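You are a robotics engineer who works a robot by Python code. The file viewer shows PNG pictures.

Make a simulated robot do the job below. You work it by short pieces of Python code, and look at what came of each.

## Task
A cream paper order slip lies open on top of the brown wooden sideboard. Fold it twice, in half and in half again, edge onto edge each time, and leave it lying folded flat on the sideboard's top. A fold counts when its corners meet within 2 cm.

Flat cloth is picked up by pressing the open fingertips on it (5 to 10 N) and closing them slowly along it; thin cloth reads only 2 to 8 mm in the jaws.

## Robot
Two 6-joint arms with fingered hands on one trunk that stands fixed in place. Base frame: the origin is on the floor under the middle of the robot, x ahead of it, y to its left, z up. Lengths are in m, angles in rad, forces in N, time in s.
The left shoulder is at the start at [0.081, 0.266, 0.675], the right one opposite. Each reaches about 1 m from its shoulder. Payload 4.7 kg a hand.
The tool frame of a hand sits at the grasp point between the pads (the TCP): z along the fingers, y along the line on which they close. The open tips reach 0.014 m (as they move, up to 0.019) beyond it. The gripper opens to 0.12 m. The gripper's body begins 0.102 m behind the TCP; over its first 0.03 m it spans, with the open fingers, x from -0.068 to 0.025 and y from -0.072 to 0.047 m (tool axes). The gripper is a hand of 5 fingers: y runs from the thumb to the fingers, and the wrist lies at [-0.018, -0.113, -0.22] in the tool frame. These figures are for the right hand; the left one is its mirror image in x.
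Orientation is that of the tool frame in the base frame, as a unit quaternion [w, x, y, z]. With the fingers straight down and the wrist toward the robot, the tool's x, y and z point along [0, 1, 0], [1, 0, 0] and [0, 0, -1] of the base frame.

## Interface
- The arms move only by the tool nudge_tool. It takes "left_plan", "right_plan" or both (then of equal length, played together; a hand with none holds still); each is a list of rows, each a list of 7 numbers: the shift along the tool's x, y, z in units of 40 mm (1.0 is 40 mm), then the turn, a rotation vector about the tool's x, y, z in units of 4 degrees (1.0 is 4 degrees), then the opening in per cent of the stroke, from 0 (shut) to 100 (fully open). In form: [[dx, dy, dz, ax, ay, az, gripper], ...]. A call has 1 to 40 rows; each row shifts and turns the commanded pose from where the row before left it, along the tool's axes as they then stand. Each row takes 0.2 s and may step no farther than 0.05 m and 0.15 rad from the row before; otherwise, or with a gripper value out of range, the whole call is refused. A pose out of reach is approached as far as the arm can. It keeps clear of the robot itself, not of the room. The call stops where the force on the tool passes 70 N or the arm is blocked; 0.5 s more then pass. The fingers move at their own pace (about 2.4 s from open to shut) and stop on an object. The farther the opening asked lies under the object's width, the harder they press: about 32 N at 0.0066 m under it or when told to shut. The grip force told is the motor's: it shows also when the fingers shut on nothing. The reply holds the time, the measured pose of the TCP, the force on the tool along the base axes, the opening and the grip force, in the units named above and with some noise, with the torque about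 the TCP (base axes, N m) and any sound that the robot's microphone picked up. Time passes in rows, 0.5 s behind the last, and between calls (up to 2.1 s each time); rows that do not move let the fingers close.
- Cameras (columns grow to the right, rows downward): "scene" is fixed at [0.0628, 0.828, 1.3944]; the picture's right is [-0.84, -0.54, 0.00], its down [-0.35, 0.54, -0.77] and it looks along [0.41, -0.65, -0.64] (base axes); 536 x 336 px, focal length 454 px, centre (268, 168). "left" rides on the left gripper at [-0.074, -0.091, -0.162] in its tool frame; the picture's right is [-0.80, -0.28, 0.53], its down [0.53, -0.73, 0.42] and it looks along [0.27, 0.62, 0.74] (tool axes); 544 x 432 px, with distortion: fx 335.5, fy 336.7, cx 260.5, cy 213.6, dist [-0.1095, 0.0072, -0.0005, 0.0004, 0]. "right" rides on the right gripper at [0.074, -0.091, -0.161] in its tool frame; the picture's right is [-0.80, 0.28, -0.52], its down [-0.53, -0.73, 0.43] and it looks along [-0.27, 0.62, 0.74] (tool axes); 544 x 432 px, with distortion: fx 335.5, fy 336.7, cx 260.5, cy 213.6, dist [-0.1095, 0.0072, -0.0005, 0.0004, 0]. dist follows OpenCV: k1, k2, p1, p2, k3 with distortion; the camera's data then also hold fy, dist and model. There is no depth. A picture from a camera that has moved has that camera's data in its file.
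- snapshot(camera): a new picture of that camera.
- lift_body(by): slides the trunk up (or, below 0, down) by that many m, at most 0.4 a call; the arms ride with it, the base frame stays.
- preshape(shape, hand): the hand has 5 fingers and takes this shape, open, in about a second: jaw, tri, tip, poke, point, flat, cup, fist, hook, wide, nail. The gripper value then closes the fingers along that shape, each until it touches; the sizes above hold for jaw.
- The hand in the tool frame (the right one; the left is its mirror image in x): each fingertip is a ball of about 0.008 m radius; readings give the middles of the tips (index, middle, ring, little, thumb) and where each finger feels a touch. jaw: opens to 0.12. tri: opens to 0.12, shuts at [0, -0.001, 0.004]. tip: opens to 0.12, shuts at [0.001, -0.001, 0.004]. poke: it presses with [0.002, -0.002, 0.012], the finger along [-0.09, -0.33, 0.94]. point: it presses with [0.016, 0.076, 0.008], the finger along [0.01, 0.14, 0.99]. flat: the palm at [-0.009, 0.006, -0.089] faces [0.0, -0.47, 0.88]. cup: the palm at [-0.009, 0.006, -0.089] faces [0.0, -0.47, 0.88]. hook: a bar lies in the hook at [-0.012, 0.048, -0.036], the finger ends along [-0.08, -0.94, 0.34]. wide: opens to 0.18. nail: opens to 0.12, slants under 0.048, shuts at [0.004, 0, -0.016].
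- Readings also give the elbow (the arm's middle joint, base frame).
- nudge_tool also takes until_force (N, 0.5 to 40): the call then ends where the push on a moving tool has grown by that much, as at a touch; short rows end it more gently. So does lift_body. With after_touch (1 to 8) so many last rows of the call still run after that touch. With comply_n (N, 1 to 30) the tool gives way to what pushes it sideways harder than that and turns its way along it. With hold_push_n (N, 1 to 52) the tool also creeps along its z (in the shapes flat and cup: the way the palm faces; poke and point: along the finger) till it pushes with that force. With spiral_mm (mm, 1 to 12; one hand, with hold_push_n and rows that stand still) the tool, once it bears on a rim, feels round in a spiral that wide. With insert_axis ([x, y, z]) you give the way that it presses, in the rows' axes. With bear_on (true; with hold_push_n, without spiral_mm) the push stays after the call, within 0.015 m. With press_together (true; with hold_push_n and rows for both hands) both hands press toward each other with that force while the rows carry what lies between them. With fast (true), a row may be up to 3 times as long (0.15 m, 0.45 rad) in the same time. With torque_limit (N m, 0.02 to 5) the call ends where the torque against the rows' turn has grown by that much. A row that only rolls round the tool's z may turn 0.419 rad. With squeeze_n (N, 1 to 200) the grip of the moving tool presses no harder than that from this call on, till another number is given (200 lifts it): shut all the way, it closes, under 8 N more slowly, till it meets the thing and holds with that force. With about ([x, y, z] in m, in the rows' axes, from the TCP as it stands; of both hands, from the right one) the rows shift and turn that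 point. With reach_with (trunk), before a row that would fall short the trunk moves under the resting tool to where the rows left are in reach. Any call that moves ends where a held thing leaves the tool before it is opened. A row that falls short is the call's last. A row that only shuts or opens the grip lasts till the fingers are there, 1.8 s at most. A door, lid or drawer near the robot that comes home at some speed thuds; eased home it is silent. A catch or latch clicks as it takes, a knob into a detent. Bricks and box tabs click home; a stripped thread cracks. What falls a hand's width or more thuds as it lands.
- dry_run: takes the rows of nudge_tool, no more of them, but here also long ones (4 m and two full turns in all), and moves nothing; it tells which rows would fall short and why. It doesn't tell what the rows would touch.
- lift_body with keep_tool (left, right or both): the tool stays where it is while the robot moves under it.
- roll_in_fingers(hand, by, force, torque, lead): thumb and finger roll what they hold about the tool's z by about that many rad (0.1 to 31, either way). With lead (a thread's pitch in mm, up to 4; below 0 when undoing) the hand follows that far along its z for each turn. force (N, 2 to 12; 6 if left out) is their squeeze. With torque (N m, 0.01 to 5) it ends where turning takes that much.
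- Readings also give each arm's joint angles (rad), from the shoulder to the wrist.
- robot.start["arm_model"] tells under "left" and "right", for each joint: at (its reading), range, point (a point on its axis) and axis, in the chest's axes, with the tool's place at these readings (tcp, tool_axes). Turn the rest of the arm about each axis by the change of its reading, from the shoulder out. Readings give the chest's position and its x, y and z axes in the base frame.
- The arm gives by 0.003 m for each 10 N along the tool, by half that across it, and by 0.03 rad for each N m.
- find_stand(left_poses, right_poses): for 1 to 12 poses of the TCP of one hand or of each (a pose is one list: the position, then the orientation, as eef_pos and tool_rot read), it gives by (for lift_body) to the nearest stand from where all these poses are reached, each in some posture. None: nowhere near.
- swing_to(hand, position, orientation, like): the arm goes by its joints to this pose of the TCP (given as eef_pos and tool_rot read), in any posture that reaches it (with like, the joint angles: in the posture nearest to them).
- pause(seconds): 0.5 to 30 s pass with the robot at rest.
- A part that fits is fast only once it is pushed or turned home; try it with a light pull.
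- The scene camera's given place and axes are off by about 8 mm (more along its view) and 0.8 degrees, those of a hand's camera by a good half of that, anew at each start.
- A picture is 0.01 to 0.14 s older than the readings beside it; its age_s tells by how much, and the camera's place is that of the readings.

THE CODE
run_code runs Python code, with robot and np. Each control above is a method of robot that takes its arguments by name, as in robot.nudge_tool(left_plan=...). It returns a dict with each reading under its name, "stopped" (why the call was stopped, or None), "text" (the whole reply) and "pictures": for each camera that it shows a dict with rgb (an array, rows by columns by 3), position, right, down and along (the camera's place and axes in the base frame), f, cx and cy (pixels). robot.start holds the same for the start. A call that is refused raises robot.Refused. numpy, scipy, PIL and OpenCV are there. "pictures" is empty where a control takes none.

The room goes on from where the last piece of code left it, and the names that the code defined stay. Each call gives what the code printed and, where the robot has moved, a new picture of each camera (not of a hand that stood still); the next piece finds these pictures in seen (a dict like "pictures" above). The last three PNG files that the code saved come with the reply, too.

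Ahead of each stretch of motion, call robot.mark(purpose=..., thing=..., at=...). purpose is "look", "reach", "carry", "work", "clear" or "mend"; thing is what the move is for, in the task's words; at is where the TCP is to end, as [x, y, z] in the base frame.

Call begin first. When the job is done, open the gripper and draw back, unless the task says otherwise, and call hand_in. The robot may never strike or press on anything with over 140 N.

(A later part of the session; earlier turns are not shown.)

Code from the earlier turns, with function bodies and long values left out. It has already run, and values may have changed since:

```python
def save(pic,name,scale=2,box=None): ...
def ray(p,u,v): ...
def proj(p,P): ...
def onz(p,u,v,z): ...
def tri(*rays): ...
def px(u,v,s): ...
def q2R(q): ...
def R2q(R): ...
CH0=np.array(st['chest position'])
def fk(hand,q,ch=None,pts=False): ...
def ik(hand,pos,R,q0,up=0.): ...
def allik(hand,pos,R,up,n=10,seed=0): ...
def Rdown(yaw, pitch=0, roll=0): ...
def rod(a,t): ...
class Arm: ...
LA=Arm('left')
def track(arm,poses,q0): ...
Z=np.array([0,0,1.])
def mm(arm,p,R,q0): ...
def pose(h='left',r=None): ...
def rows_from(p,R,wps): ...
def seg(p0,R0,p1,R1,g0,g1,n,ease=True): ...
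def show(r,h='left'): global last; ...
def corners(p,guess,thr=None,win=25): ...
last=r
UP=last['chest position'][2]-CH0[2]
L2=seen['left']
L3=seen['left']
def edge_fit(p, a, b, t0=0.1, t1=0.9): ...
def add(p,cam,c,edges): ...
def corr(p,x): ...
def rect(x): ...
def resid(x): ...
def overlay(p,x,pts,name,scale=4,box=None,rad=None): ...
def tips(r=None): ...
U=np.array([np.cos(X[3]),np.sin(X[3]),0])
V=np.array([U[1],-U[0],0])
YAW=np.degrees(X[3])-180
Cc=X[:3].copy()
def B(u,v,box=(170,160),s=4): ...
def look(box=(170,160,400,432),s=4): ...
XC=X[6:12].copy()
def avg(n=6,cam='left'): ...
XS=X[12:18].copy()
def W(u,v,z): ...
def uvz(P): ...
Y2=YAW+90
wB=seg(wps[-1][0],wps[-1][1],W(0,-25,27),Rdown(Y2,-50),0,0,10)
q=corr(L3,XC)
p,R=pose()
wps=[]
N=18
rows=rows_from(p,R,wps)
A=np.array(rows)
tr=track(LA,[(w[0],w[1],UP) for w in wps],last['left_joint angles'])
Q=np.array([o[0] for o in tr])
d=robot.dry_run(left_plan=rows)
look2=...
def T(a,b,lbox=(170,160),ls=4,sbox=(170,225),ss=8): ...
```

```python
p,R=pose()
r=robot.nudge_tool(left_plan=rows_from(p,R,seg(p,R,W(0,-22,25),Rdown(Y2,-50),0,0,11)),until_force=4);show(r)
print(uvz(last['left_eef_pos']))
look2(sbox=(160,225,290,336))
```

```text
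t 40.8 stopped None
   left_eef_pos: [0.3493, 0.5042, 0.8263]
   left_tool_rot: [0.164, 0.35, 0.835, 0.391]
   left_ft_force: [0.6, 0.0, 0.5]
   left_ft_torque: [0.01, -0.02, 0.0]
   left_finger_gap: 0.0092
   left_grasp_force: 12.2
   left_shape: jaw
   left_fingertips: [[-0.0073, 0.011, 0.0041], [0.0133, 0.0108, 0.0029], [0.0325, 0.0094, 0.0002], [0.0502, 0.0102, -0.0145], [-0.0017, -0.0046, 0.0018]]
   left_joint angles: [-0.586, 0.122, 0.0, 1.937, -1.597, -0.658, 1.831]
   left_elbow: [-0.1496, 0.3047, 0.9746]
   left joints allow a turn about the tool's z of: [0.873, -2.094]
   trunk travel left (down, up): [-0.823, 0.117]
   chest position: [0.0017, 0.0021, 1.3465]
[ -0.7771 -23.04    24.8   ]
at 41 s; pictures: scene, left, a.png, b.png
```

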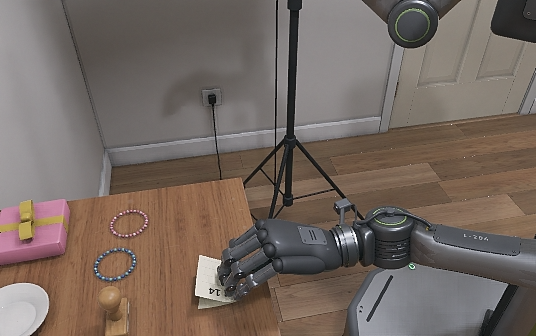

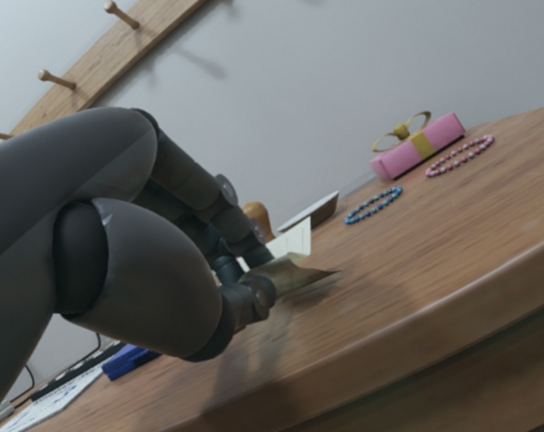

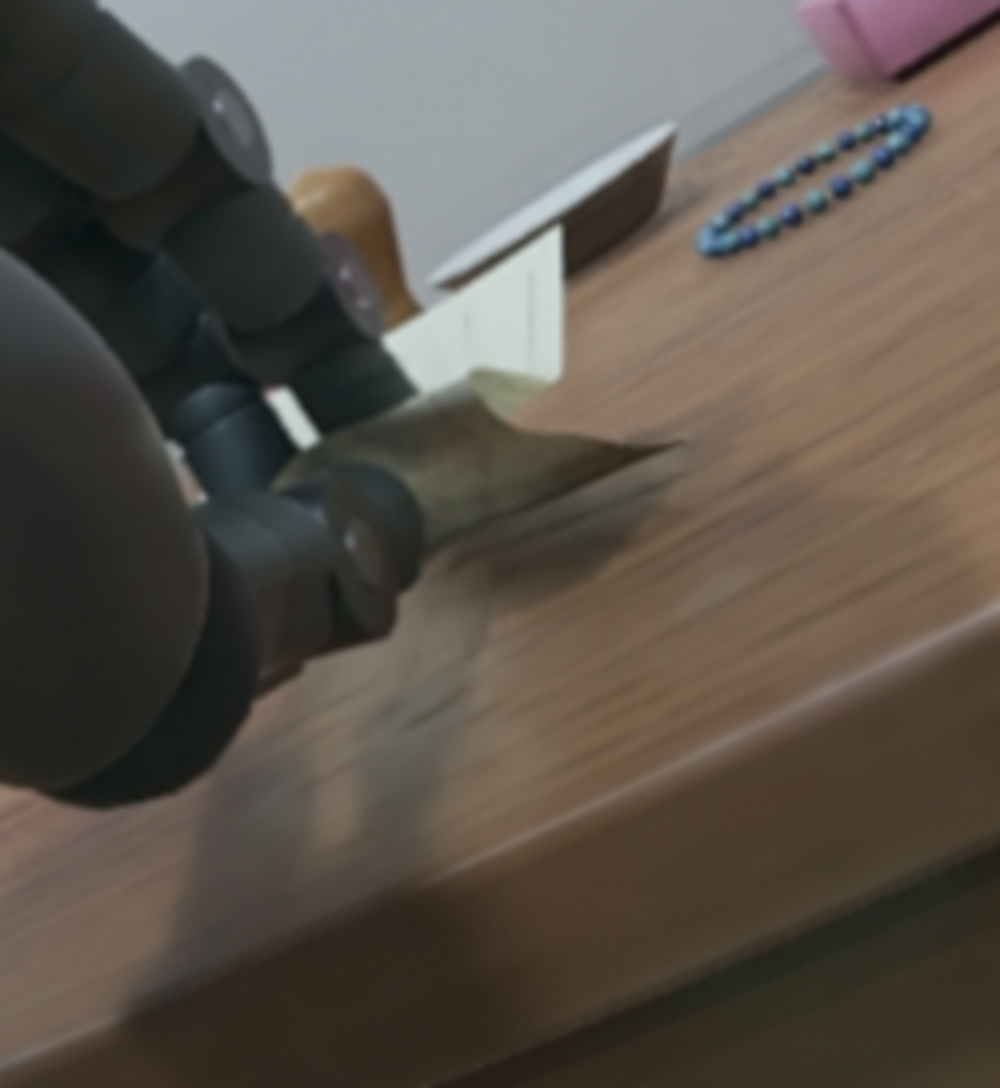

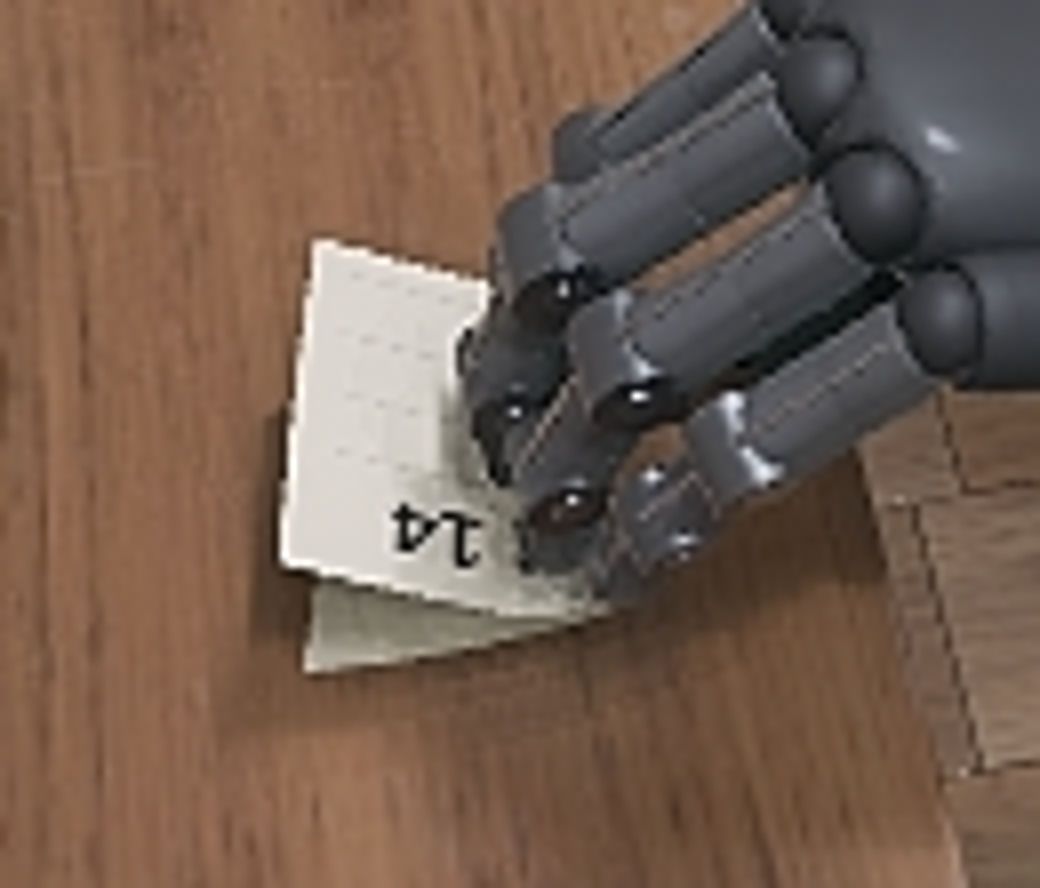

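```python
print('BL',uvz(onz(corr(SP,XS),*B(305,672,(160,225),8),0.8025)),'BR',uvz(onz(corr(LP,XC),*B(690,441),0.8025)))
print('TR',T((560,224),(315,238),sbox=(160,225)))
p,R=pose()
r=robot.nudge_tool(left_plan=rows_from(p,R,seg(p,R,p+Z*0.001-V*0.002,Rdown(Y2,-42),8,20,5)));show(r)
print([uvz(t) for t in tips()])
look2(sbox=(160,225,290,336))
```

```text
BL [31.0841 33.1336  1.    ] BR [-42.1349   4.8869   1.    ]
TR (array([-41.1,  21. ,  37.7]), np.float64(0.0))
t 42.1 stopped None
   left_eef_pos: [0.3495, 0.5043, 0.8276]
   left_tool_rot: [0.138, 0.361, 0.861, 0.33]
   left_ft_force: [-0.6, 0.1, 0.8]
   left_ft_torque: [-0.02, 0.01, 0.01]
   left_finger_gap: 0.0232
   left_grasp_force: 0.0
   left_shape: jaw
   left_fingertips: [[-0.0067, 0.0202, 0.0047], [0.0136, 0.0202, 0.0042], [0.0325, 0.0197, 0.0007], [0.0502, 0.0232, -0.0137], [-0.0004, -0.0214, 0.004]]
   left_touch: [-, -, -, -, [-0.0043, -0.0249, 0.0152]]
   left_joint angles: [-0.588, 0.155, 0.0, 2.046, -1.203, -0.677, 1.484]
   left_elbow: [-0.1485, 0.3146, 0.9767]
   left joints allow a turn about the tool's z of: [3.316, -1.92]
   trunk travel left (down, up): [-0.823, 0.117]
   chest position: [0.0017, 0.0023, 1.3465]
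[array([-7.5459, -4.6556, 36.0961]), array([12.7538, -4.9968, 36.4808]), array([31.6514, -7.714 , 38.7625]), array([ 49.3408, -14.7378,  51.8258]), array([ -1.2398, -36.0762,   8.8248])]
at 42 s; pictures: scene, left, a.png, b.png
```

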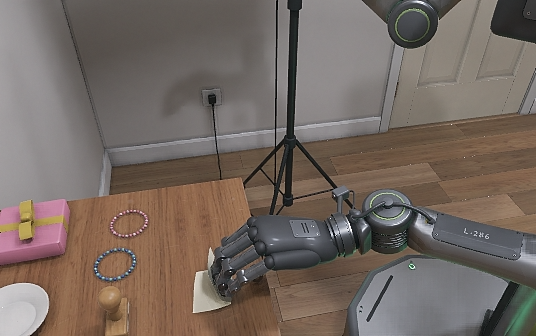

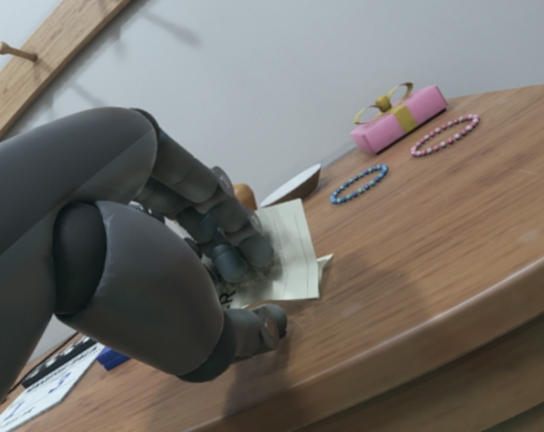

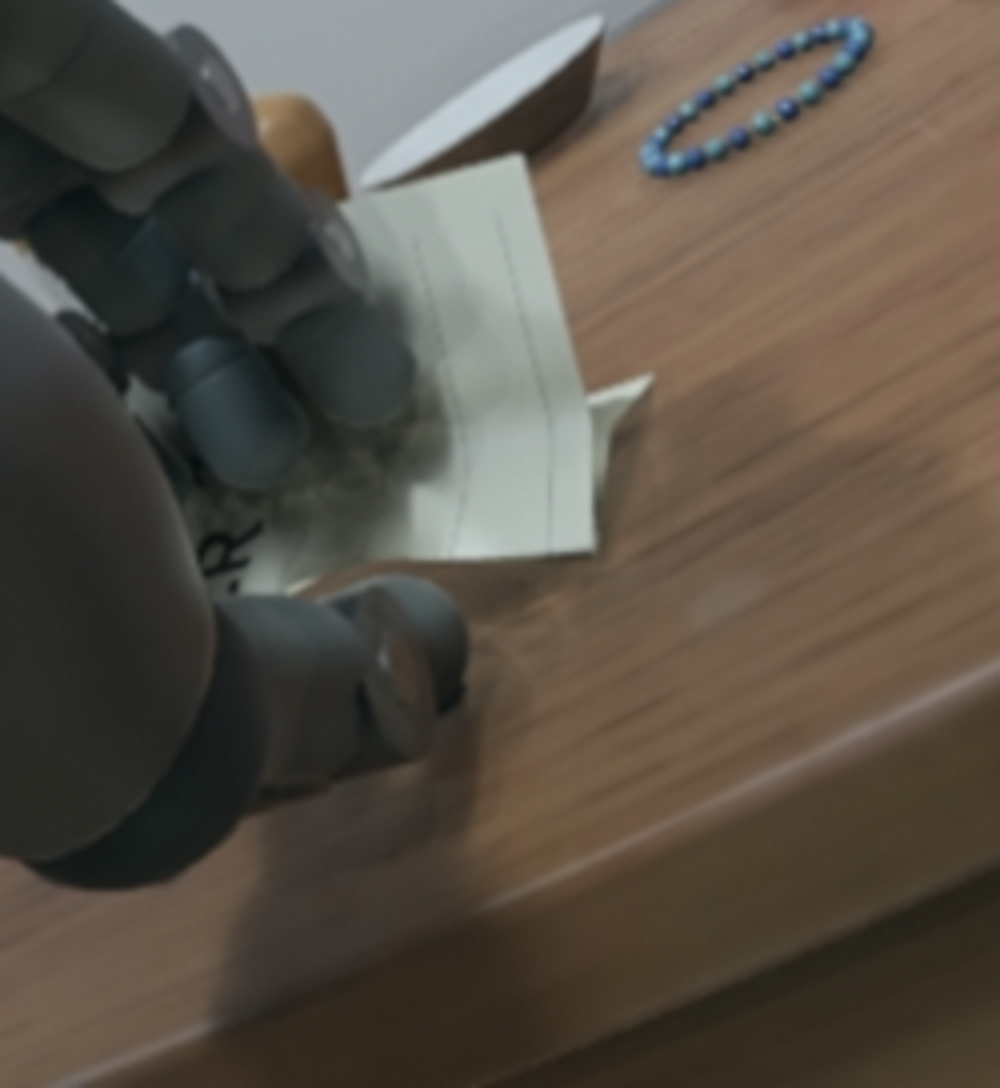

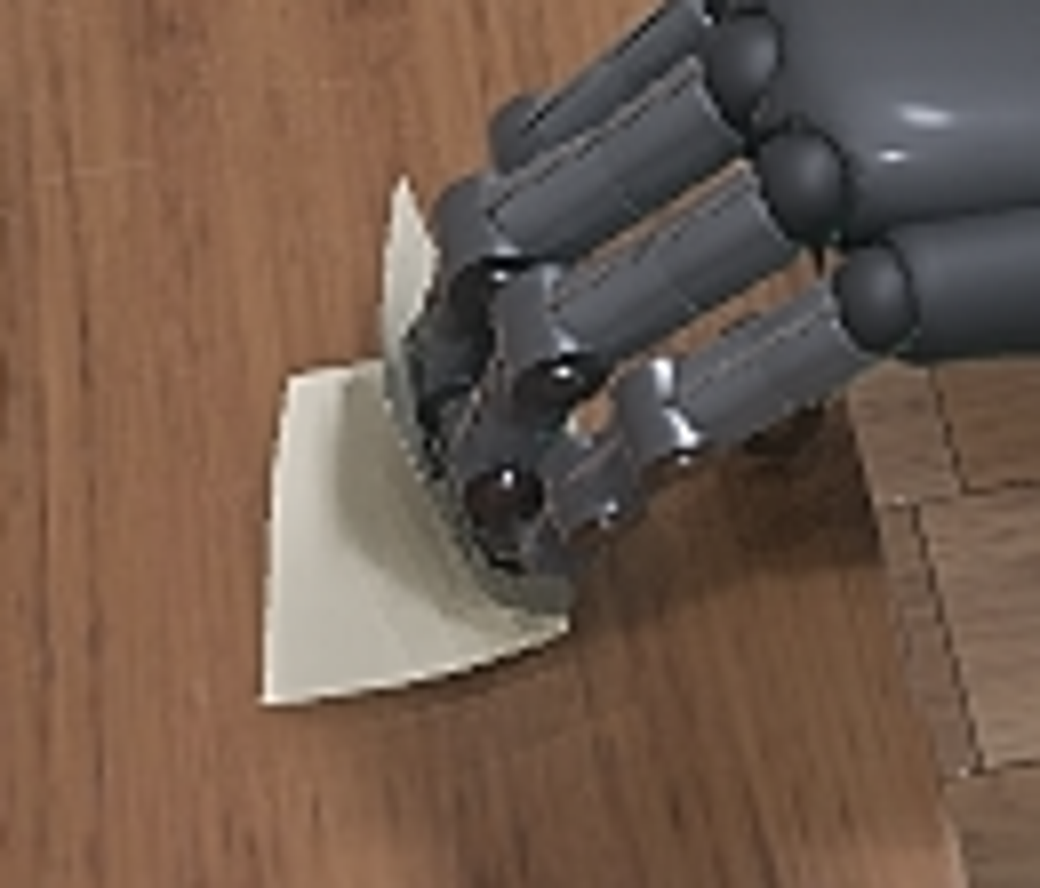

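```python
sb=(160,225)
print('TR',T((525,155),(403,175),sbox=sb));print('BR',T((655,375),(290,378),sbox=sb))
print('BL',uvz(onz(corr(SP,XS),*B(262,703,sb,8),0.8025)))
for z in (0.802,0.807,0.812,0.817):
    print(z,'apex+u',uvz(onz(corr(SP,XS),*B(570,625,sb,8),z)),'apex-u',uvz(onz(corr(LP,XC),*B(597,552),z)))
save(LP,'a.png',10,(230,230,345,330))
```

```text
TR (array([-46.3,   2.6,  47.2]), np.float64(0.7))
BR (array([-39.7,  30.4,  -1.7]), np.float64(0.1))
BL [36.0124 41.5373  1.    ]
0.802 apex+u [ 31.0447 -16.9089   0.5   ] apex-u [-27.9917 -22.6233   0.5   ]
0.807 apex+u [ 34.4263 -16.727    5.5   ] apex-u [-30.9119 -32.918    5.5   ]
0.812 apex+u [ 37.8078 -16.545   10.5   ] apex-u [-33.8321 -43.2126  10.5   ]
0.817 apex+u [ 41.1894 -16.3631  15.5   ] apex-u [-36.7522 -53.5073  15.5   ]
at 42 s; pictures: a.png
```

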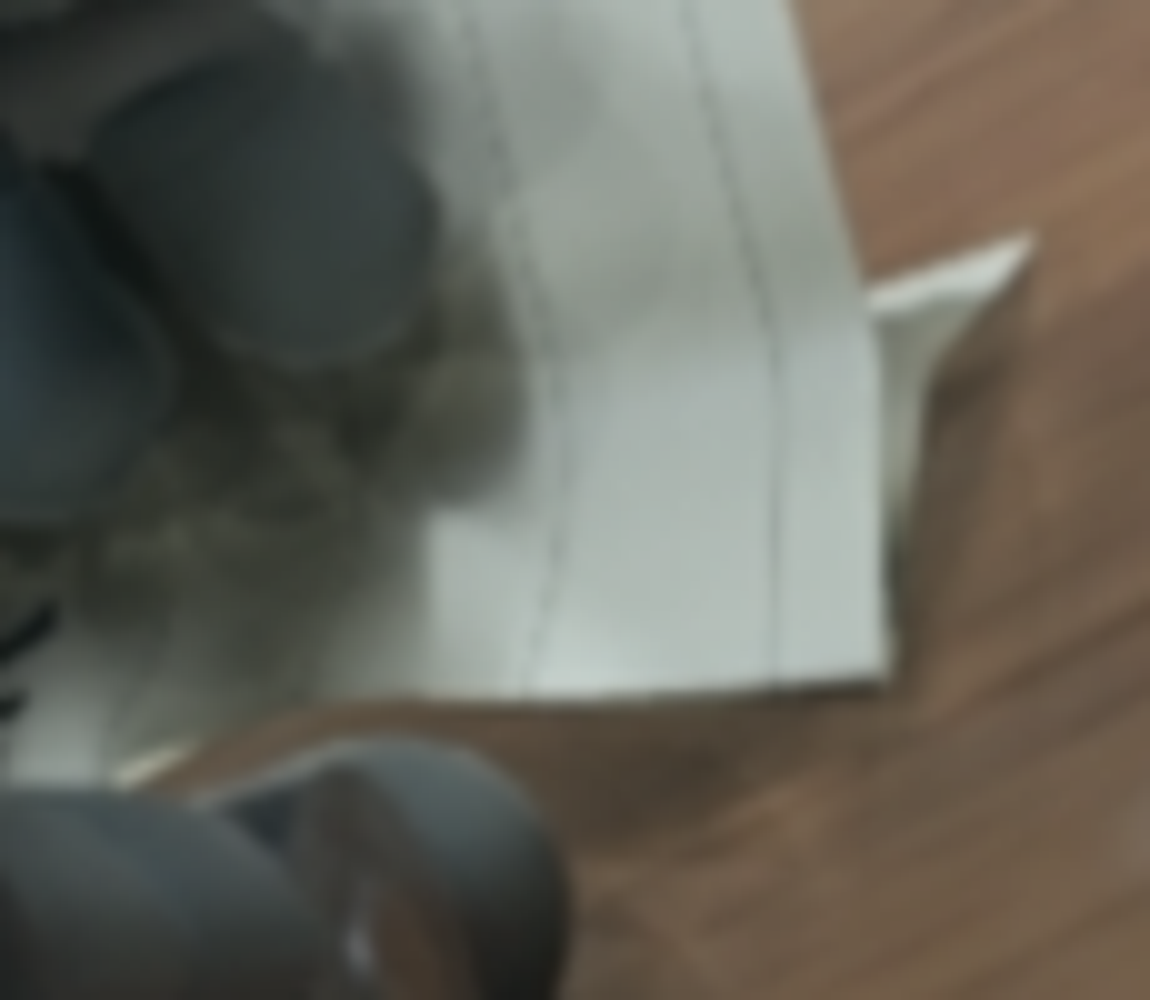

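```python
from scipy.interpolate import PchipInterpolator
def tipPath(keys,n,off,g):
    # keys: rows of (u,v,z,yaw,pitch,roll[,g]) for the tool point off
    K=np.array(keys,float);f=PchipInterpolator(np.linspace(0,1,len(K)),K);out=[]
    for i in range(1,n+1):
        k=f(i/n);R=Rdown(*k[3:6]);gg=k[6] if len(k)>6 else g
        o=off(gg) if callable(off) else np.array(off)
        out.append((W(*k[:3])-R@o,R,gg))
    return out
off=np.array([0.0135,0.0202,0.0045])   # middle fingertip
p,R=pose();m=uvz(p+R@off);print(m)
keys=[(*m,Y2,-42,0),(10,-7.5,31,Y2+3,-27,0),(7,-11,24,Y2+6,-13,1),(4,-13,17,Y2+8,-2,2),(3,-14,13,Y2+9,4,3)]
wps=tipPath(keys,10,off,20)
print([round(uvz(w[0]+w[1]@np.array([0,-0.0214,0.004]))[2],1) for w in wps],wps[-1][1][:,0])
robot.mark(purpose='work',thing='order slip, press the first fold',at=wps[-1][0].tolist())
r=robot.nudge_tool(left_plan=rows_from(p,R,wps),until_force=6);show(r)
print([uvz(t) for t in tips()])
look2(sbox=sb+(290,336))
```

```text
[12.654  -4.7963 36.2575]
[np.float64(10.4), np.float64(11.9), np.float64(13.2), np.float64(14.2), np.float64(14.9), np.float64(15.3), np.float64(15.5), np.float64(15.6), np.float64(15.7), np.float64(15.7)] [-0.8006  0.597   0.0522]
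t 44.6 stopped None
   left_eef_pos: [0.3497, 0.489, 0.8206]
   left_tool_rot: [-0.037, 0.313, 0.949, -0.026]
   left_ft_force: [-1.2, 0.3, 0.9]
   left_ft_torque: [0.01, -0.01, 0.0]
   left_finger_gap: 0.0235
   left_grasp_force: 0.2
   left_shape: jaw
   left_fingertips: [[-0.0067, 0.0202, 0.0047], [0.0136, 0.0202, 0.0042], [0.0332, 0.021, 0.0009], [0.0502, 0.0232, -0.0137], [0.0, -0.0216, 0.004]]
   left_joint angles: [-0.302, 0.506, 0.0, 2.234, -0.028, -1.642, 1.044]
   left_elbow: [-0.029, 0.4694, 0.9848]
   left joints allow a turn about the tool's z of: [2.967, -0.524]
   trunk travel left (down, up): [-0.823, 0.117]
   chest position: [0.0048, 0.0018, 1.3468]
[array([-15.1235, -12.8585,  12.5942]), array([  4.883 , -15.948 ,  14.1866]), array([ 24.2077, -17.9178,  18.4719]), array([ 40.7146, -17.204 ,  33.7694]), array([-15.1409, -55.0001,  16.6816])]
at 45 s; pictures: scene, left, a.png, b.png
```

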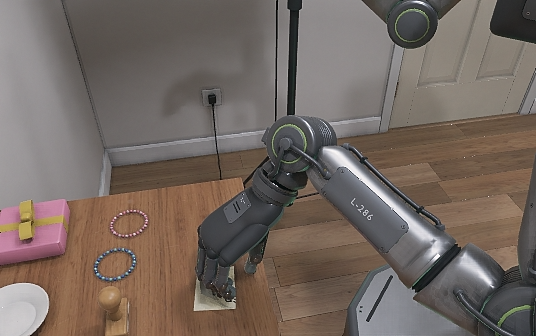

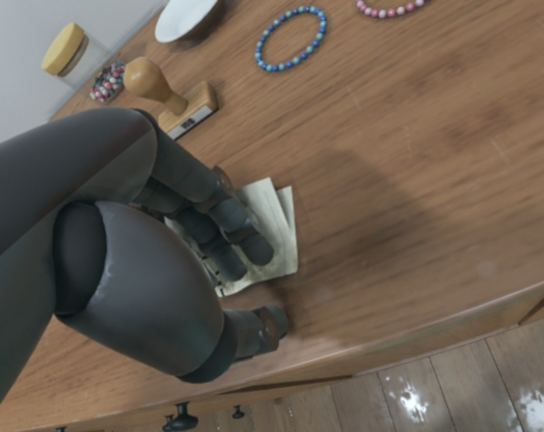

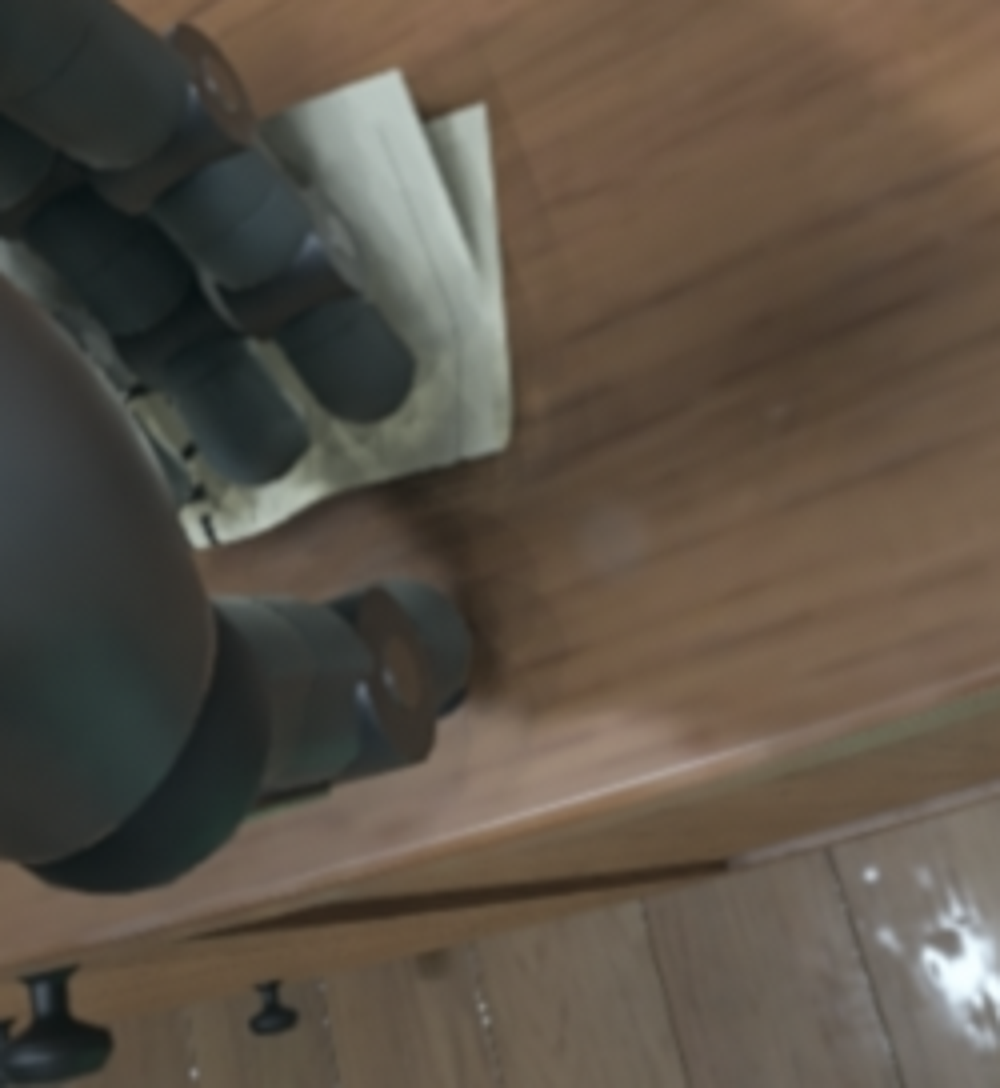

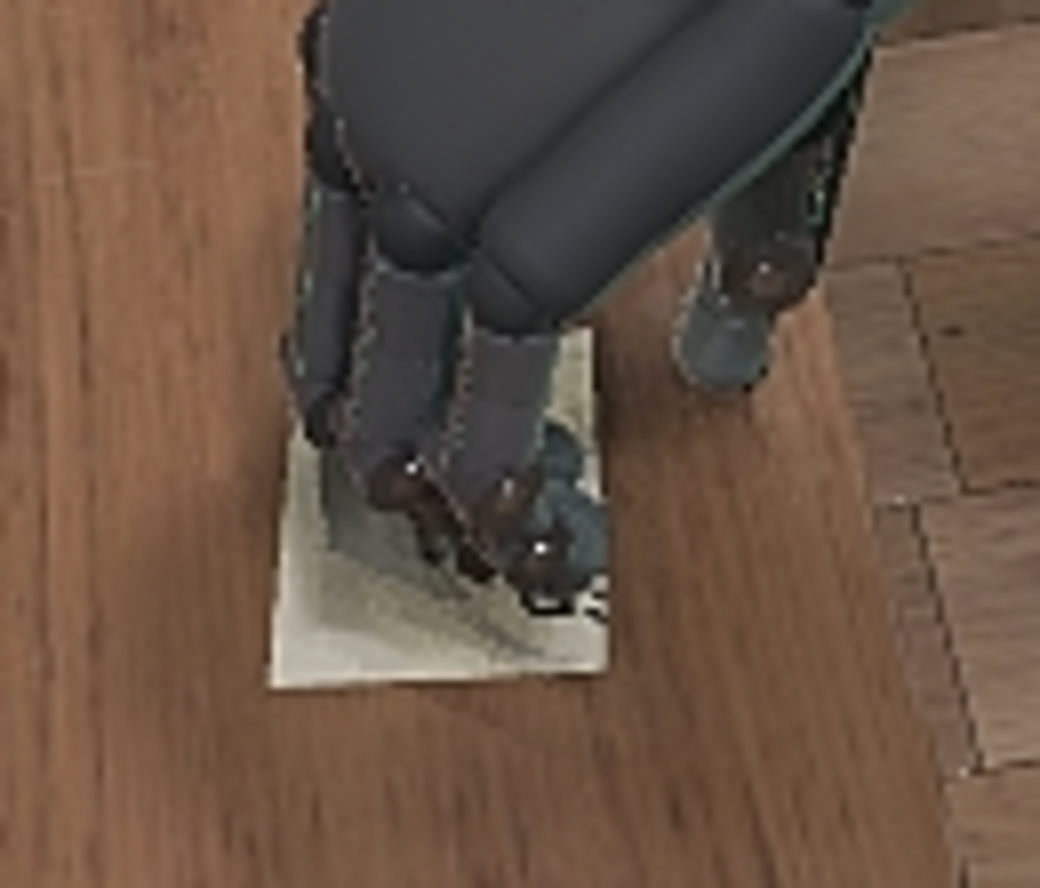

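```python
ql,qs=corr(LP,XC),corr(SP,XS)
ap=T((508,448),(592,328),sbox=sb);print('apex-u',ap)
br=uvz(onz(ql,*B(487,102),0.802));print('BR',br,np.linalg.norm(br-ap[0]))
bl=uvz(onz(qs,*B(272,688,sb,8),0.802));print('BL',bl, 'apex+u',uvz(onz(qs,*B(607,668,sb,8),0.805)))
for z in (10,20,25,30,35):
    a=uvz(onz(ql,*B(398,68),0.8015+z/1000));b=uvz(onz(qs,*B(322,548,sb,8),0.8015+z/1000))
    print(z,'TR',a,np.linalg.norm(a-ap[0]).round(1),'TL',b,np.linalg.norm(a-b).round(1))
save(SP,'b.png',16,(185,260,245,320))
```

```text
apex-u (array([-33.4, -30.5,   5.9]), np.float64(0.5))
BR [-43.4975  28.1888   0.5   ] 59.79539489880261
BL [32.8788 39.4905  0.5   ] apex+u [ 43.6985 -22.24     3.5   ]
10 TR [-33.9084  35.8554  10.    ] 66.5 TL [10.8519 27.1939 10.    ] 45.6
20 TR [-38.2569  27.8257  20.    ] 60.2 TL [18.0683 26.8127 20.    ] 56.3
25 TR [-40.4311  23.8109  25.    ] 58.0 TL [21.6765 26.6222 25.    ] 62.2
30 TR [-42.6053  19.796   30.    ] 56.5 TL [25.2847 26.4316 30.    ] 68.2
35 TR [-44.7796  15.7811  35.    ] 55.8 TL [28.8928 26.2411 35.    ] 74.4
at 45 s; pictures: b.png
```

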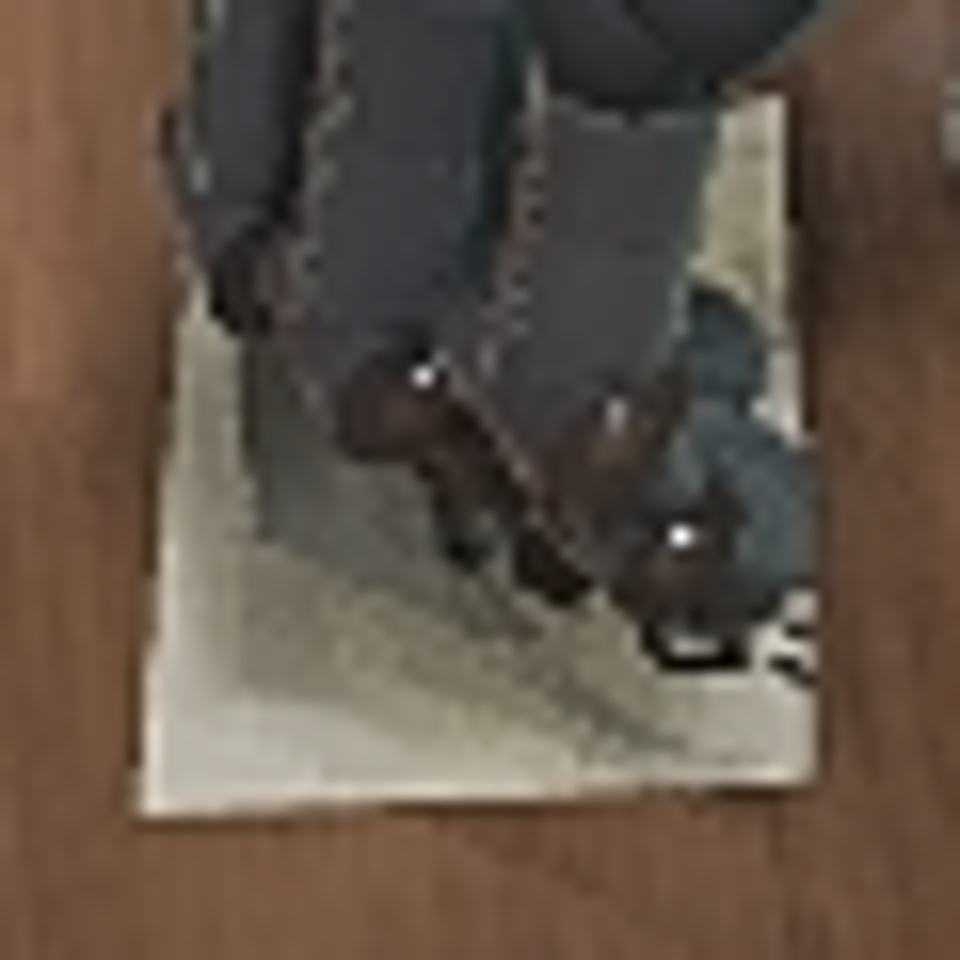

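```python
p,R=pose();m=uvz(p+R@off)
wps=tipPath([(*m,Y2+9,4,3),(m[0]+1,m[1]-1.5,11.5,Y2+8,6,-5)],4,off,20)
rows=rows_from(p,R,wps)+[[0,0,0,0,0,0,20]]*7
r=robot.nudge_tool(left_plan=rows,hold_push_n=16,bear_on=True);show(r)
print([uvz(t) for t in tips()])
look2(sbox=sb+(290,336))
```

```text
t 47.4 stopped None
   left_eef_pos: [0.3495, 0.4895, 0.8165]
   left_tool_rot: [0.027, 0.321, 0.945, -0.056]
   left_ft_force: [2.1, 1.5, 16.8]
   left_mean force: [1.7, 2.66, 16.37]
   left_still pressing with: 16
   left_ft_torque: [0.34, -0.18, -0.04]
   left_finger_gap: 0.0235
   left_grasp_force: 0.0
   left_shape: jaw
   left_fingertips: [[-0.0063, 0.021, 0.0052], [0.0136, 0.0202, 0.0042], [0.0332, 0.021, 0.0009], [0.0502, 0.0232, -0.0137], [0.0, -0.0216, 0.004]]
   left_touch: [[-0.0017, 0.0228, 0.0144], [0.0177, 0.0168, 0.013], -, -, -]
   left_joint angles: [-0.377, 0.592, 0.0, 2.225, 0.099, -1.457, 1.173]
   left_elbow: [-0.0577, 0.5007, 1.0082]
   left joints allow a turn about the tool's z of: [3.142, -0.698]
   trunk travel left (down, up): [-0.823, 0.117]
   chest position: [0.0025, 0.001, 1.3471]
[array([-15.3034, -11.9722,   8.5295]), array([  4.3094, -15.5137,   7.8615]), array([ 24.0678, -17.2595,   9.3602]), array([ 42.563 , -16.4001,  22.1738]), array([-14.6992, -54.8213,  12.9428])]
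at 47 s; pictures: scene, left, a.png, b.png
```

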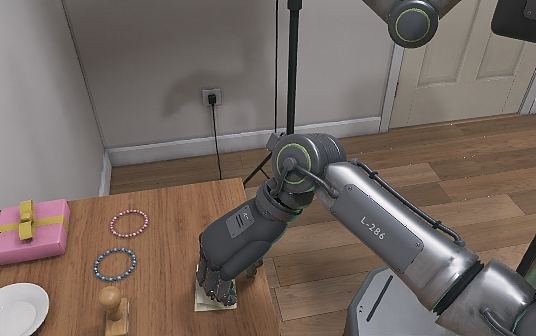

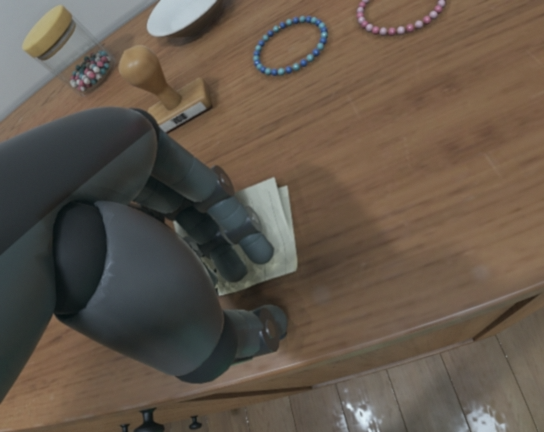

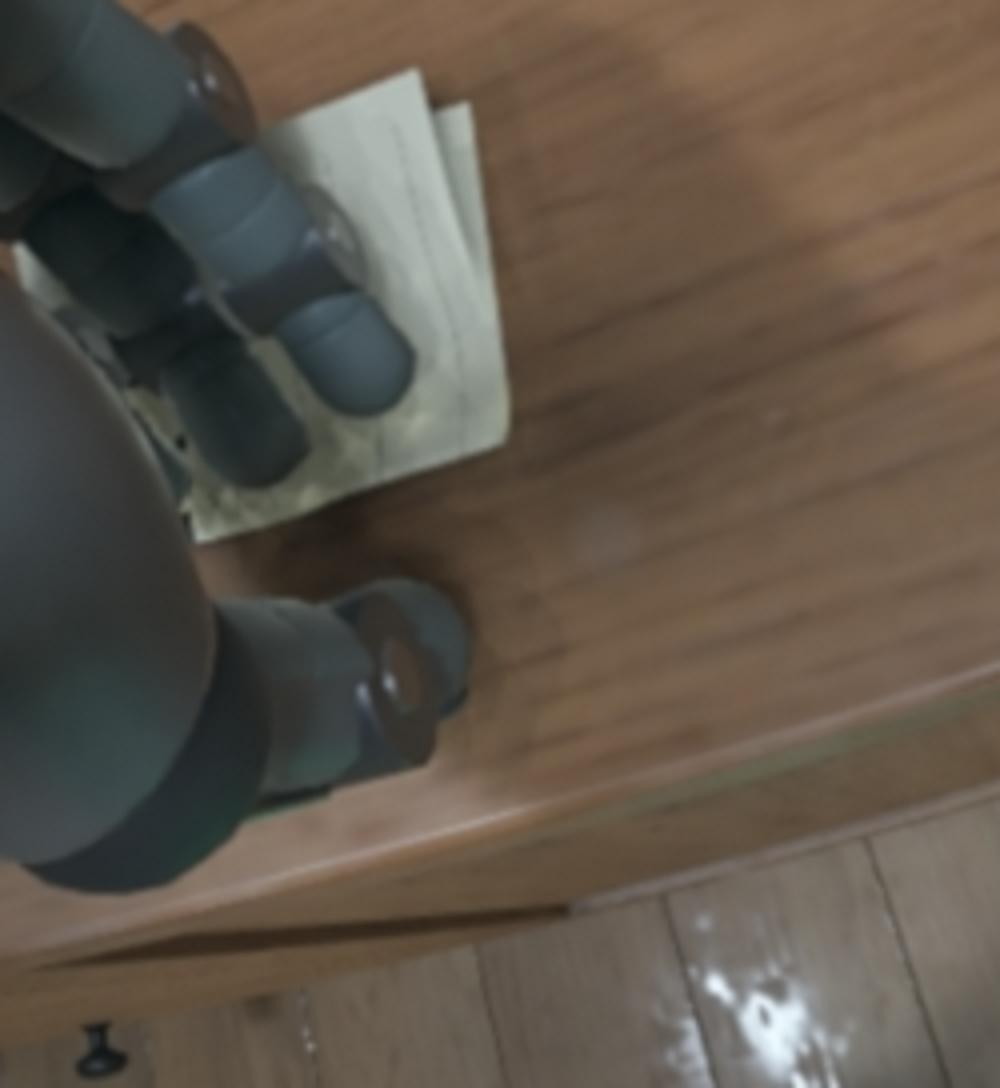

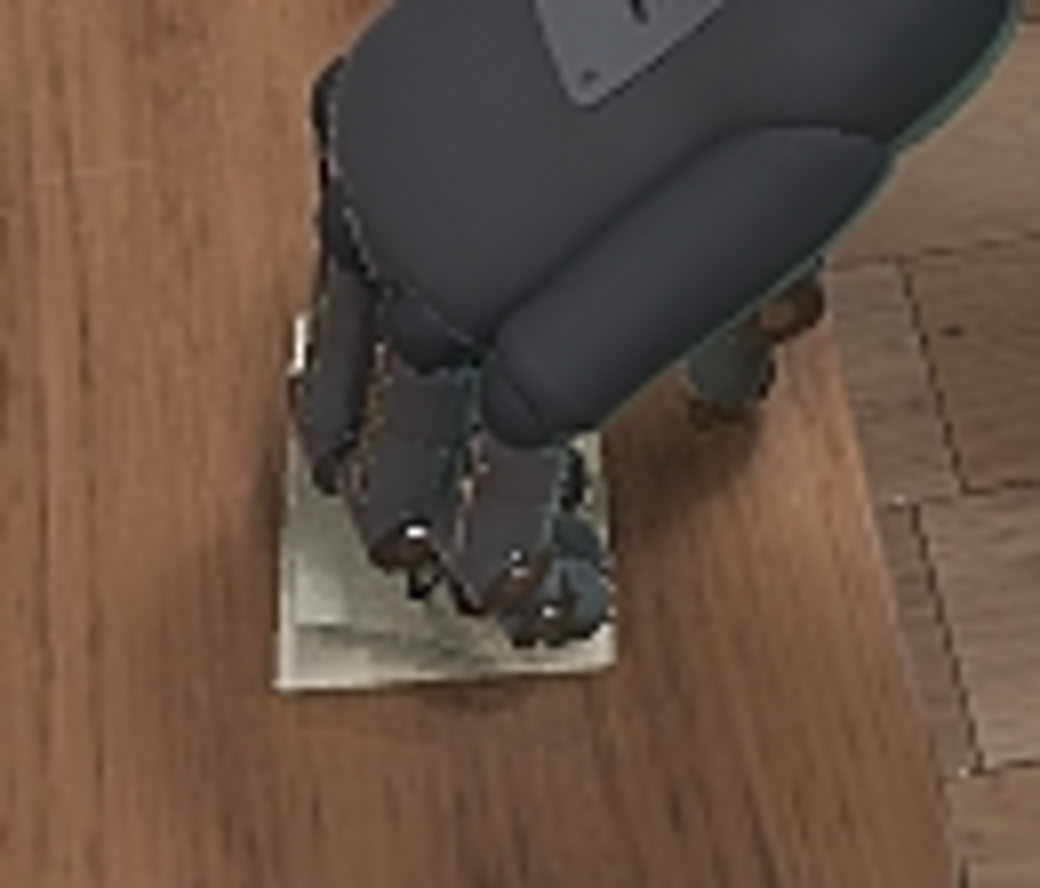

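```python
p,R=pose();tgt=p+Z*0.05+V*0.01
robot.mark(purpose='clear',thing='order slip, after the first fold',at=tgt.tolist())
r=robot.nudge_tool(left_plan=rows_from(p,R,seg(p,R,tgt,Rdown(Y2,0,-8),20,24,7)));show(r)
print([uvz(t) for t in tips()])
look2(sbox=sb+(290,336))
```

```text
t 49.4 stopped None
   left_eef_pos: [0.3555, 0.4969, 0.8597]
   left_tool_rot: [0.062, 0.385, 0.92, -0.031]
   left_ft_force: [-0.1, 1.3, 0.3]
   left_ft_torque: [0.02, -0.01, -0.02]
   left_finger_gap: 0.0285
   left_grasp_force: 0.1
   left_shape: jaw
   left_fingertips: [[-0.0068, 0.0229, 0.0036], [0.0125, 0.0229, 0.0042], [0.0332, 0.0231, 0.0011], [0.0509, 0.0252, -0.014], [0.0002, -0.0234, 0.0043]]
   left_joint angles: [-0.431, 0.728, 0.0, 2.314, 0.159, -1.347, 1.201]
   left_elbow: [-0.071, 0.5431, 1.0519]
   left joints allow a turn about the tool's z of: [3.142, -0.698]
   trunk travel left (down, up): [-0.823, 0.117]
   chest position: [0.0032, 0.0031, 1.3473]
[array([-17.5424,  -0.8538,  55.3601]), array([ 1.49  , -0.8999, 52.1019]), array([22.42  , -0.7153, 52.3131]), array([42.0367,  1.4848, 64.8052]), array([-10.7444, -47.1729,  54.1315])]
at 49 s; pictures: scene, left, a.png, b.png
```

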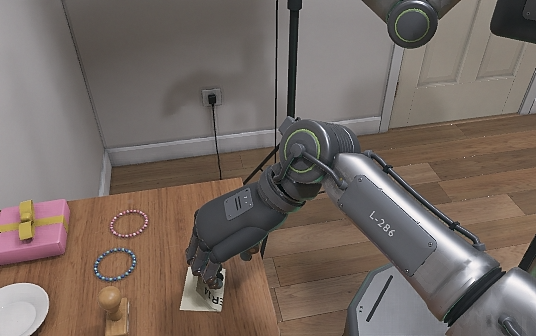

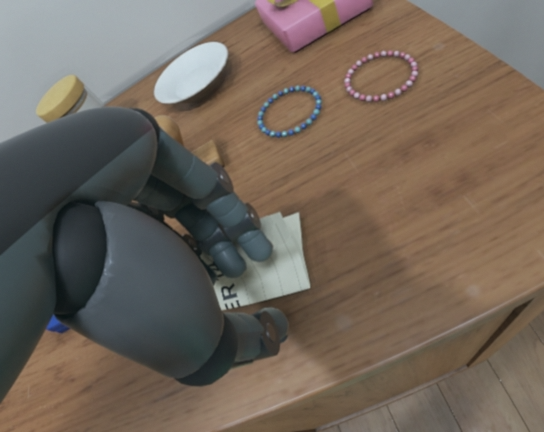

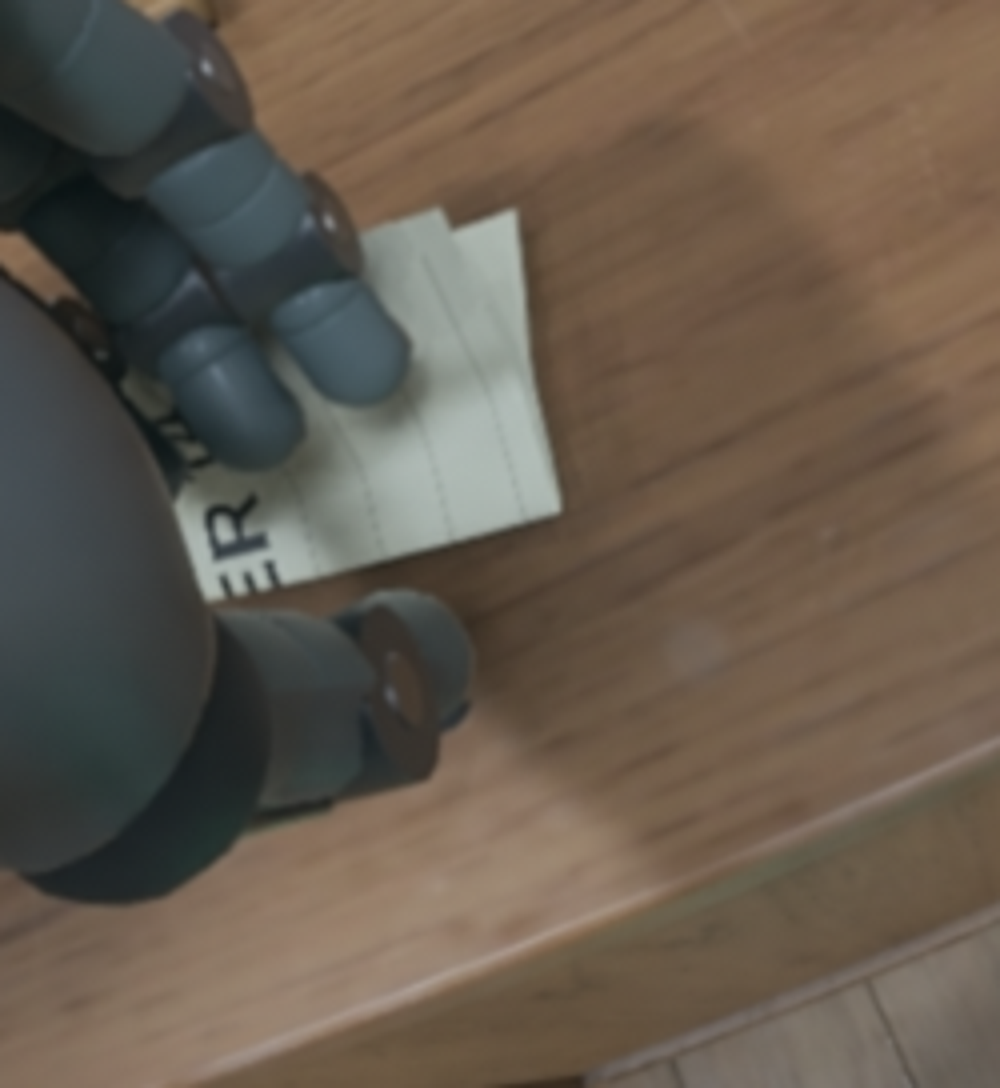

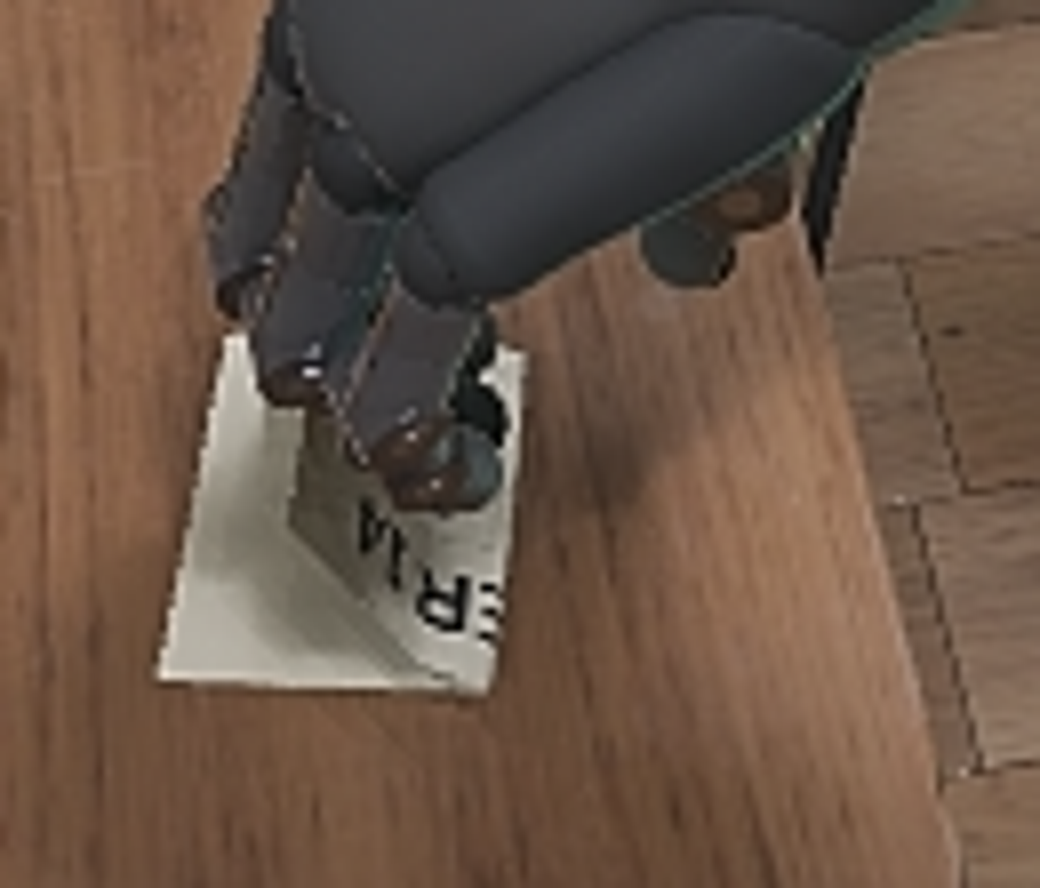

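```python
ql,qs=corr(LP,XC),corr(SP,XS)
ap=T((562,512),(525,352),sbox=sb);print('apex-u',ap)
print('BR',T((517,209),(226,337),sbox=sb))
bl=uvz(onz(qs,*B(158,678,sb,8),0.802));a2=uvz(onz(qs,*B(490,692,sb,8),0.803));print('BL',bl,'apex+u',a2,np.linalg.norm(bl-a2))
for z in (10,20,25,30,35,40):
    a=uvz(onz(ql,*B(441,206),0.8015+z/1000));b=uvz(onz(qs,*B(288,522,sb,8),0.8015+z/1000))
    print(z,'TR',a,np.linalg.norm(a-ap[0]).round(1),'TL',b,np.linalg.norm(b-a2).round(1),np.linalg.norm(a-b).round(1))
SP=avg(12,'scene');save(SP,'b.png',18,(175,262,232,318))
LP=avg(8);save(LP,'a.png',10,(205,200,325,320))
```

```text
apex-u (array([-32.4, -16.3,   3.6]), np.float64(0.8))
BR (array([-47.4,  42.7,   6.1]), np.float64(1.2))
BL [26.2784 60.2285  0.5   ] apex+u [42.8844 -0.2502  1.5   ] 62.725077930487764
10 TR [-35.0349  50.3535  10.    ] 67.0 TL [ 3.6191 33.0366 10.    ] 52.2 42.4
20 TR [-36.4199  42.8124  20.    ] 61.5 TL [10.9586 32.556  20.    ] 49.4 48.5
25 TR [-37.1124  39.0418  25.    ] 59.5 TL [14.6284 32.3156 25.    ] 49.1 52.2
30 TR [-37.8049  35.2712  30.    ] 58.2 TL [18.2981 32.0753 30.    ] 49.6 56.2
35 TR [-38.4974  31.5007  35.    ] 57.5 TL [21.9679 31.835  35.    ] 50.9 60.5
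40 TR [-39.1899  27.7301  40.    ] 57.5 TL [25.6377 31.5947 40.    ] 52.9 64.9
at 49 s; pictures: b.png, a.png
```

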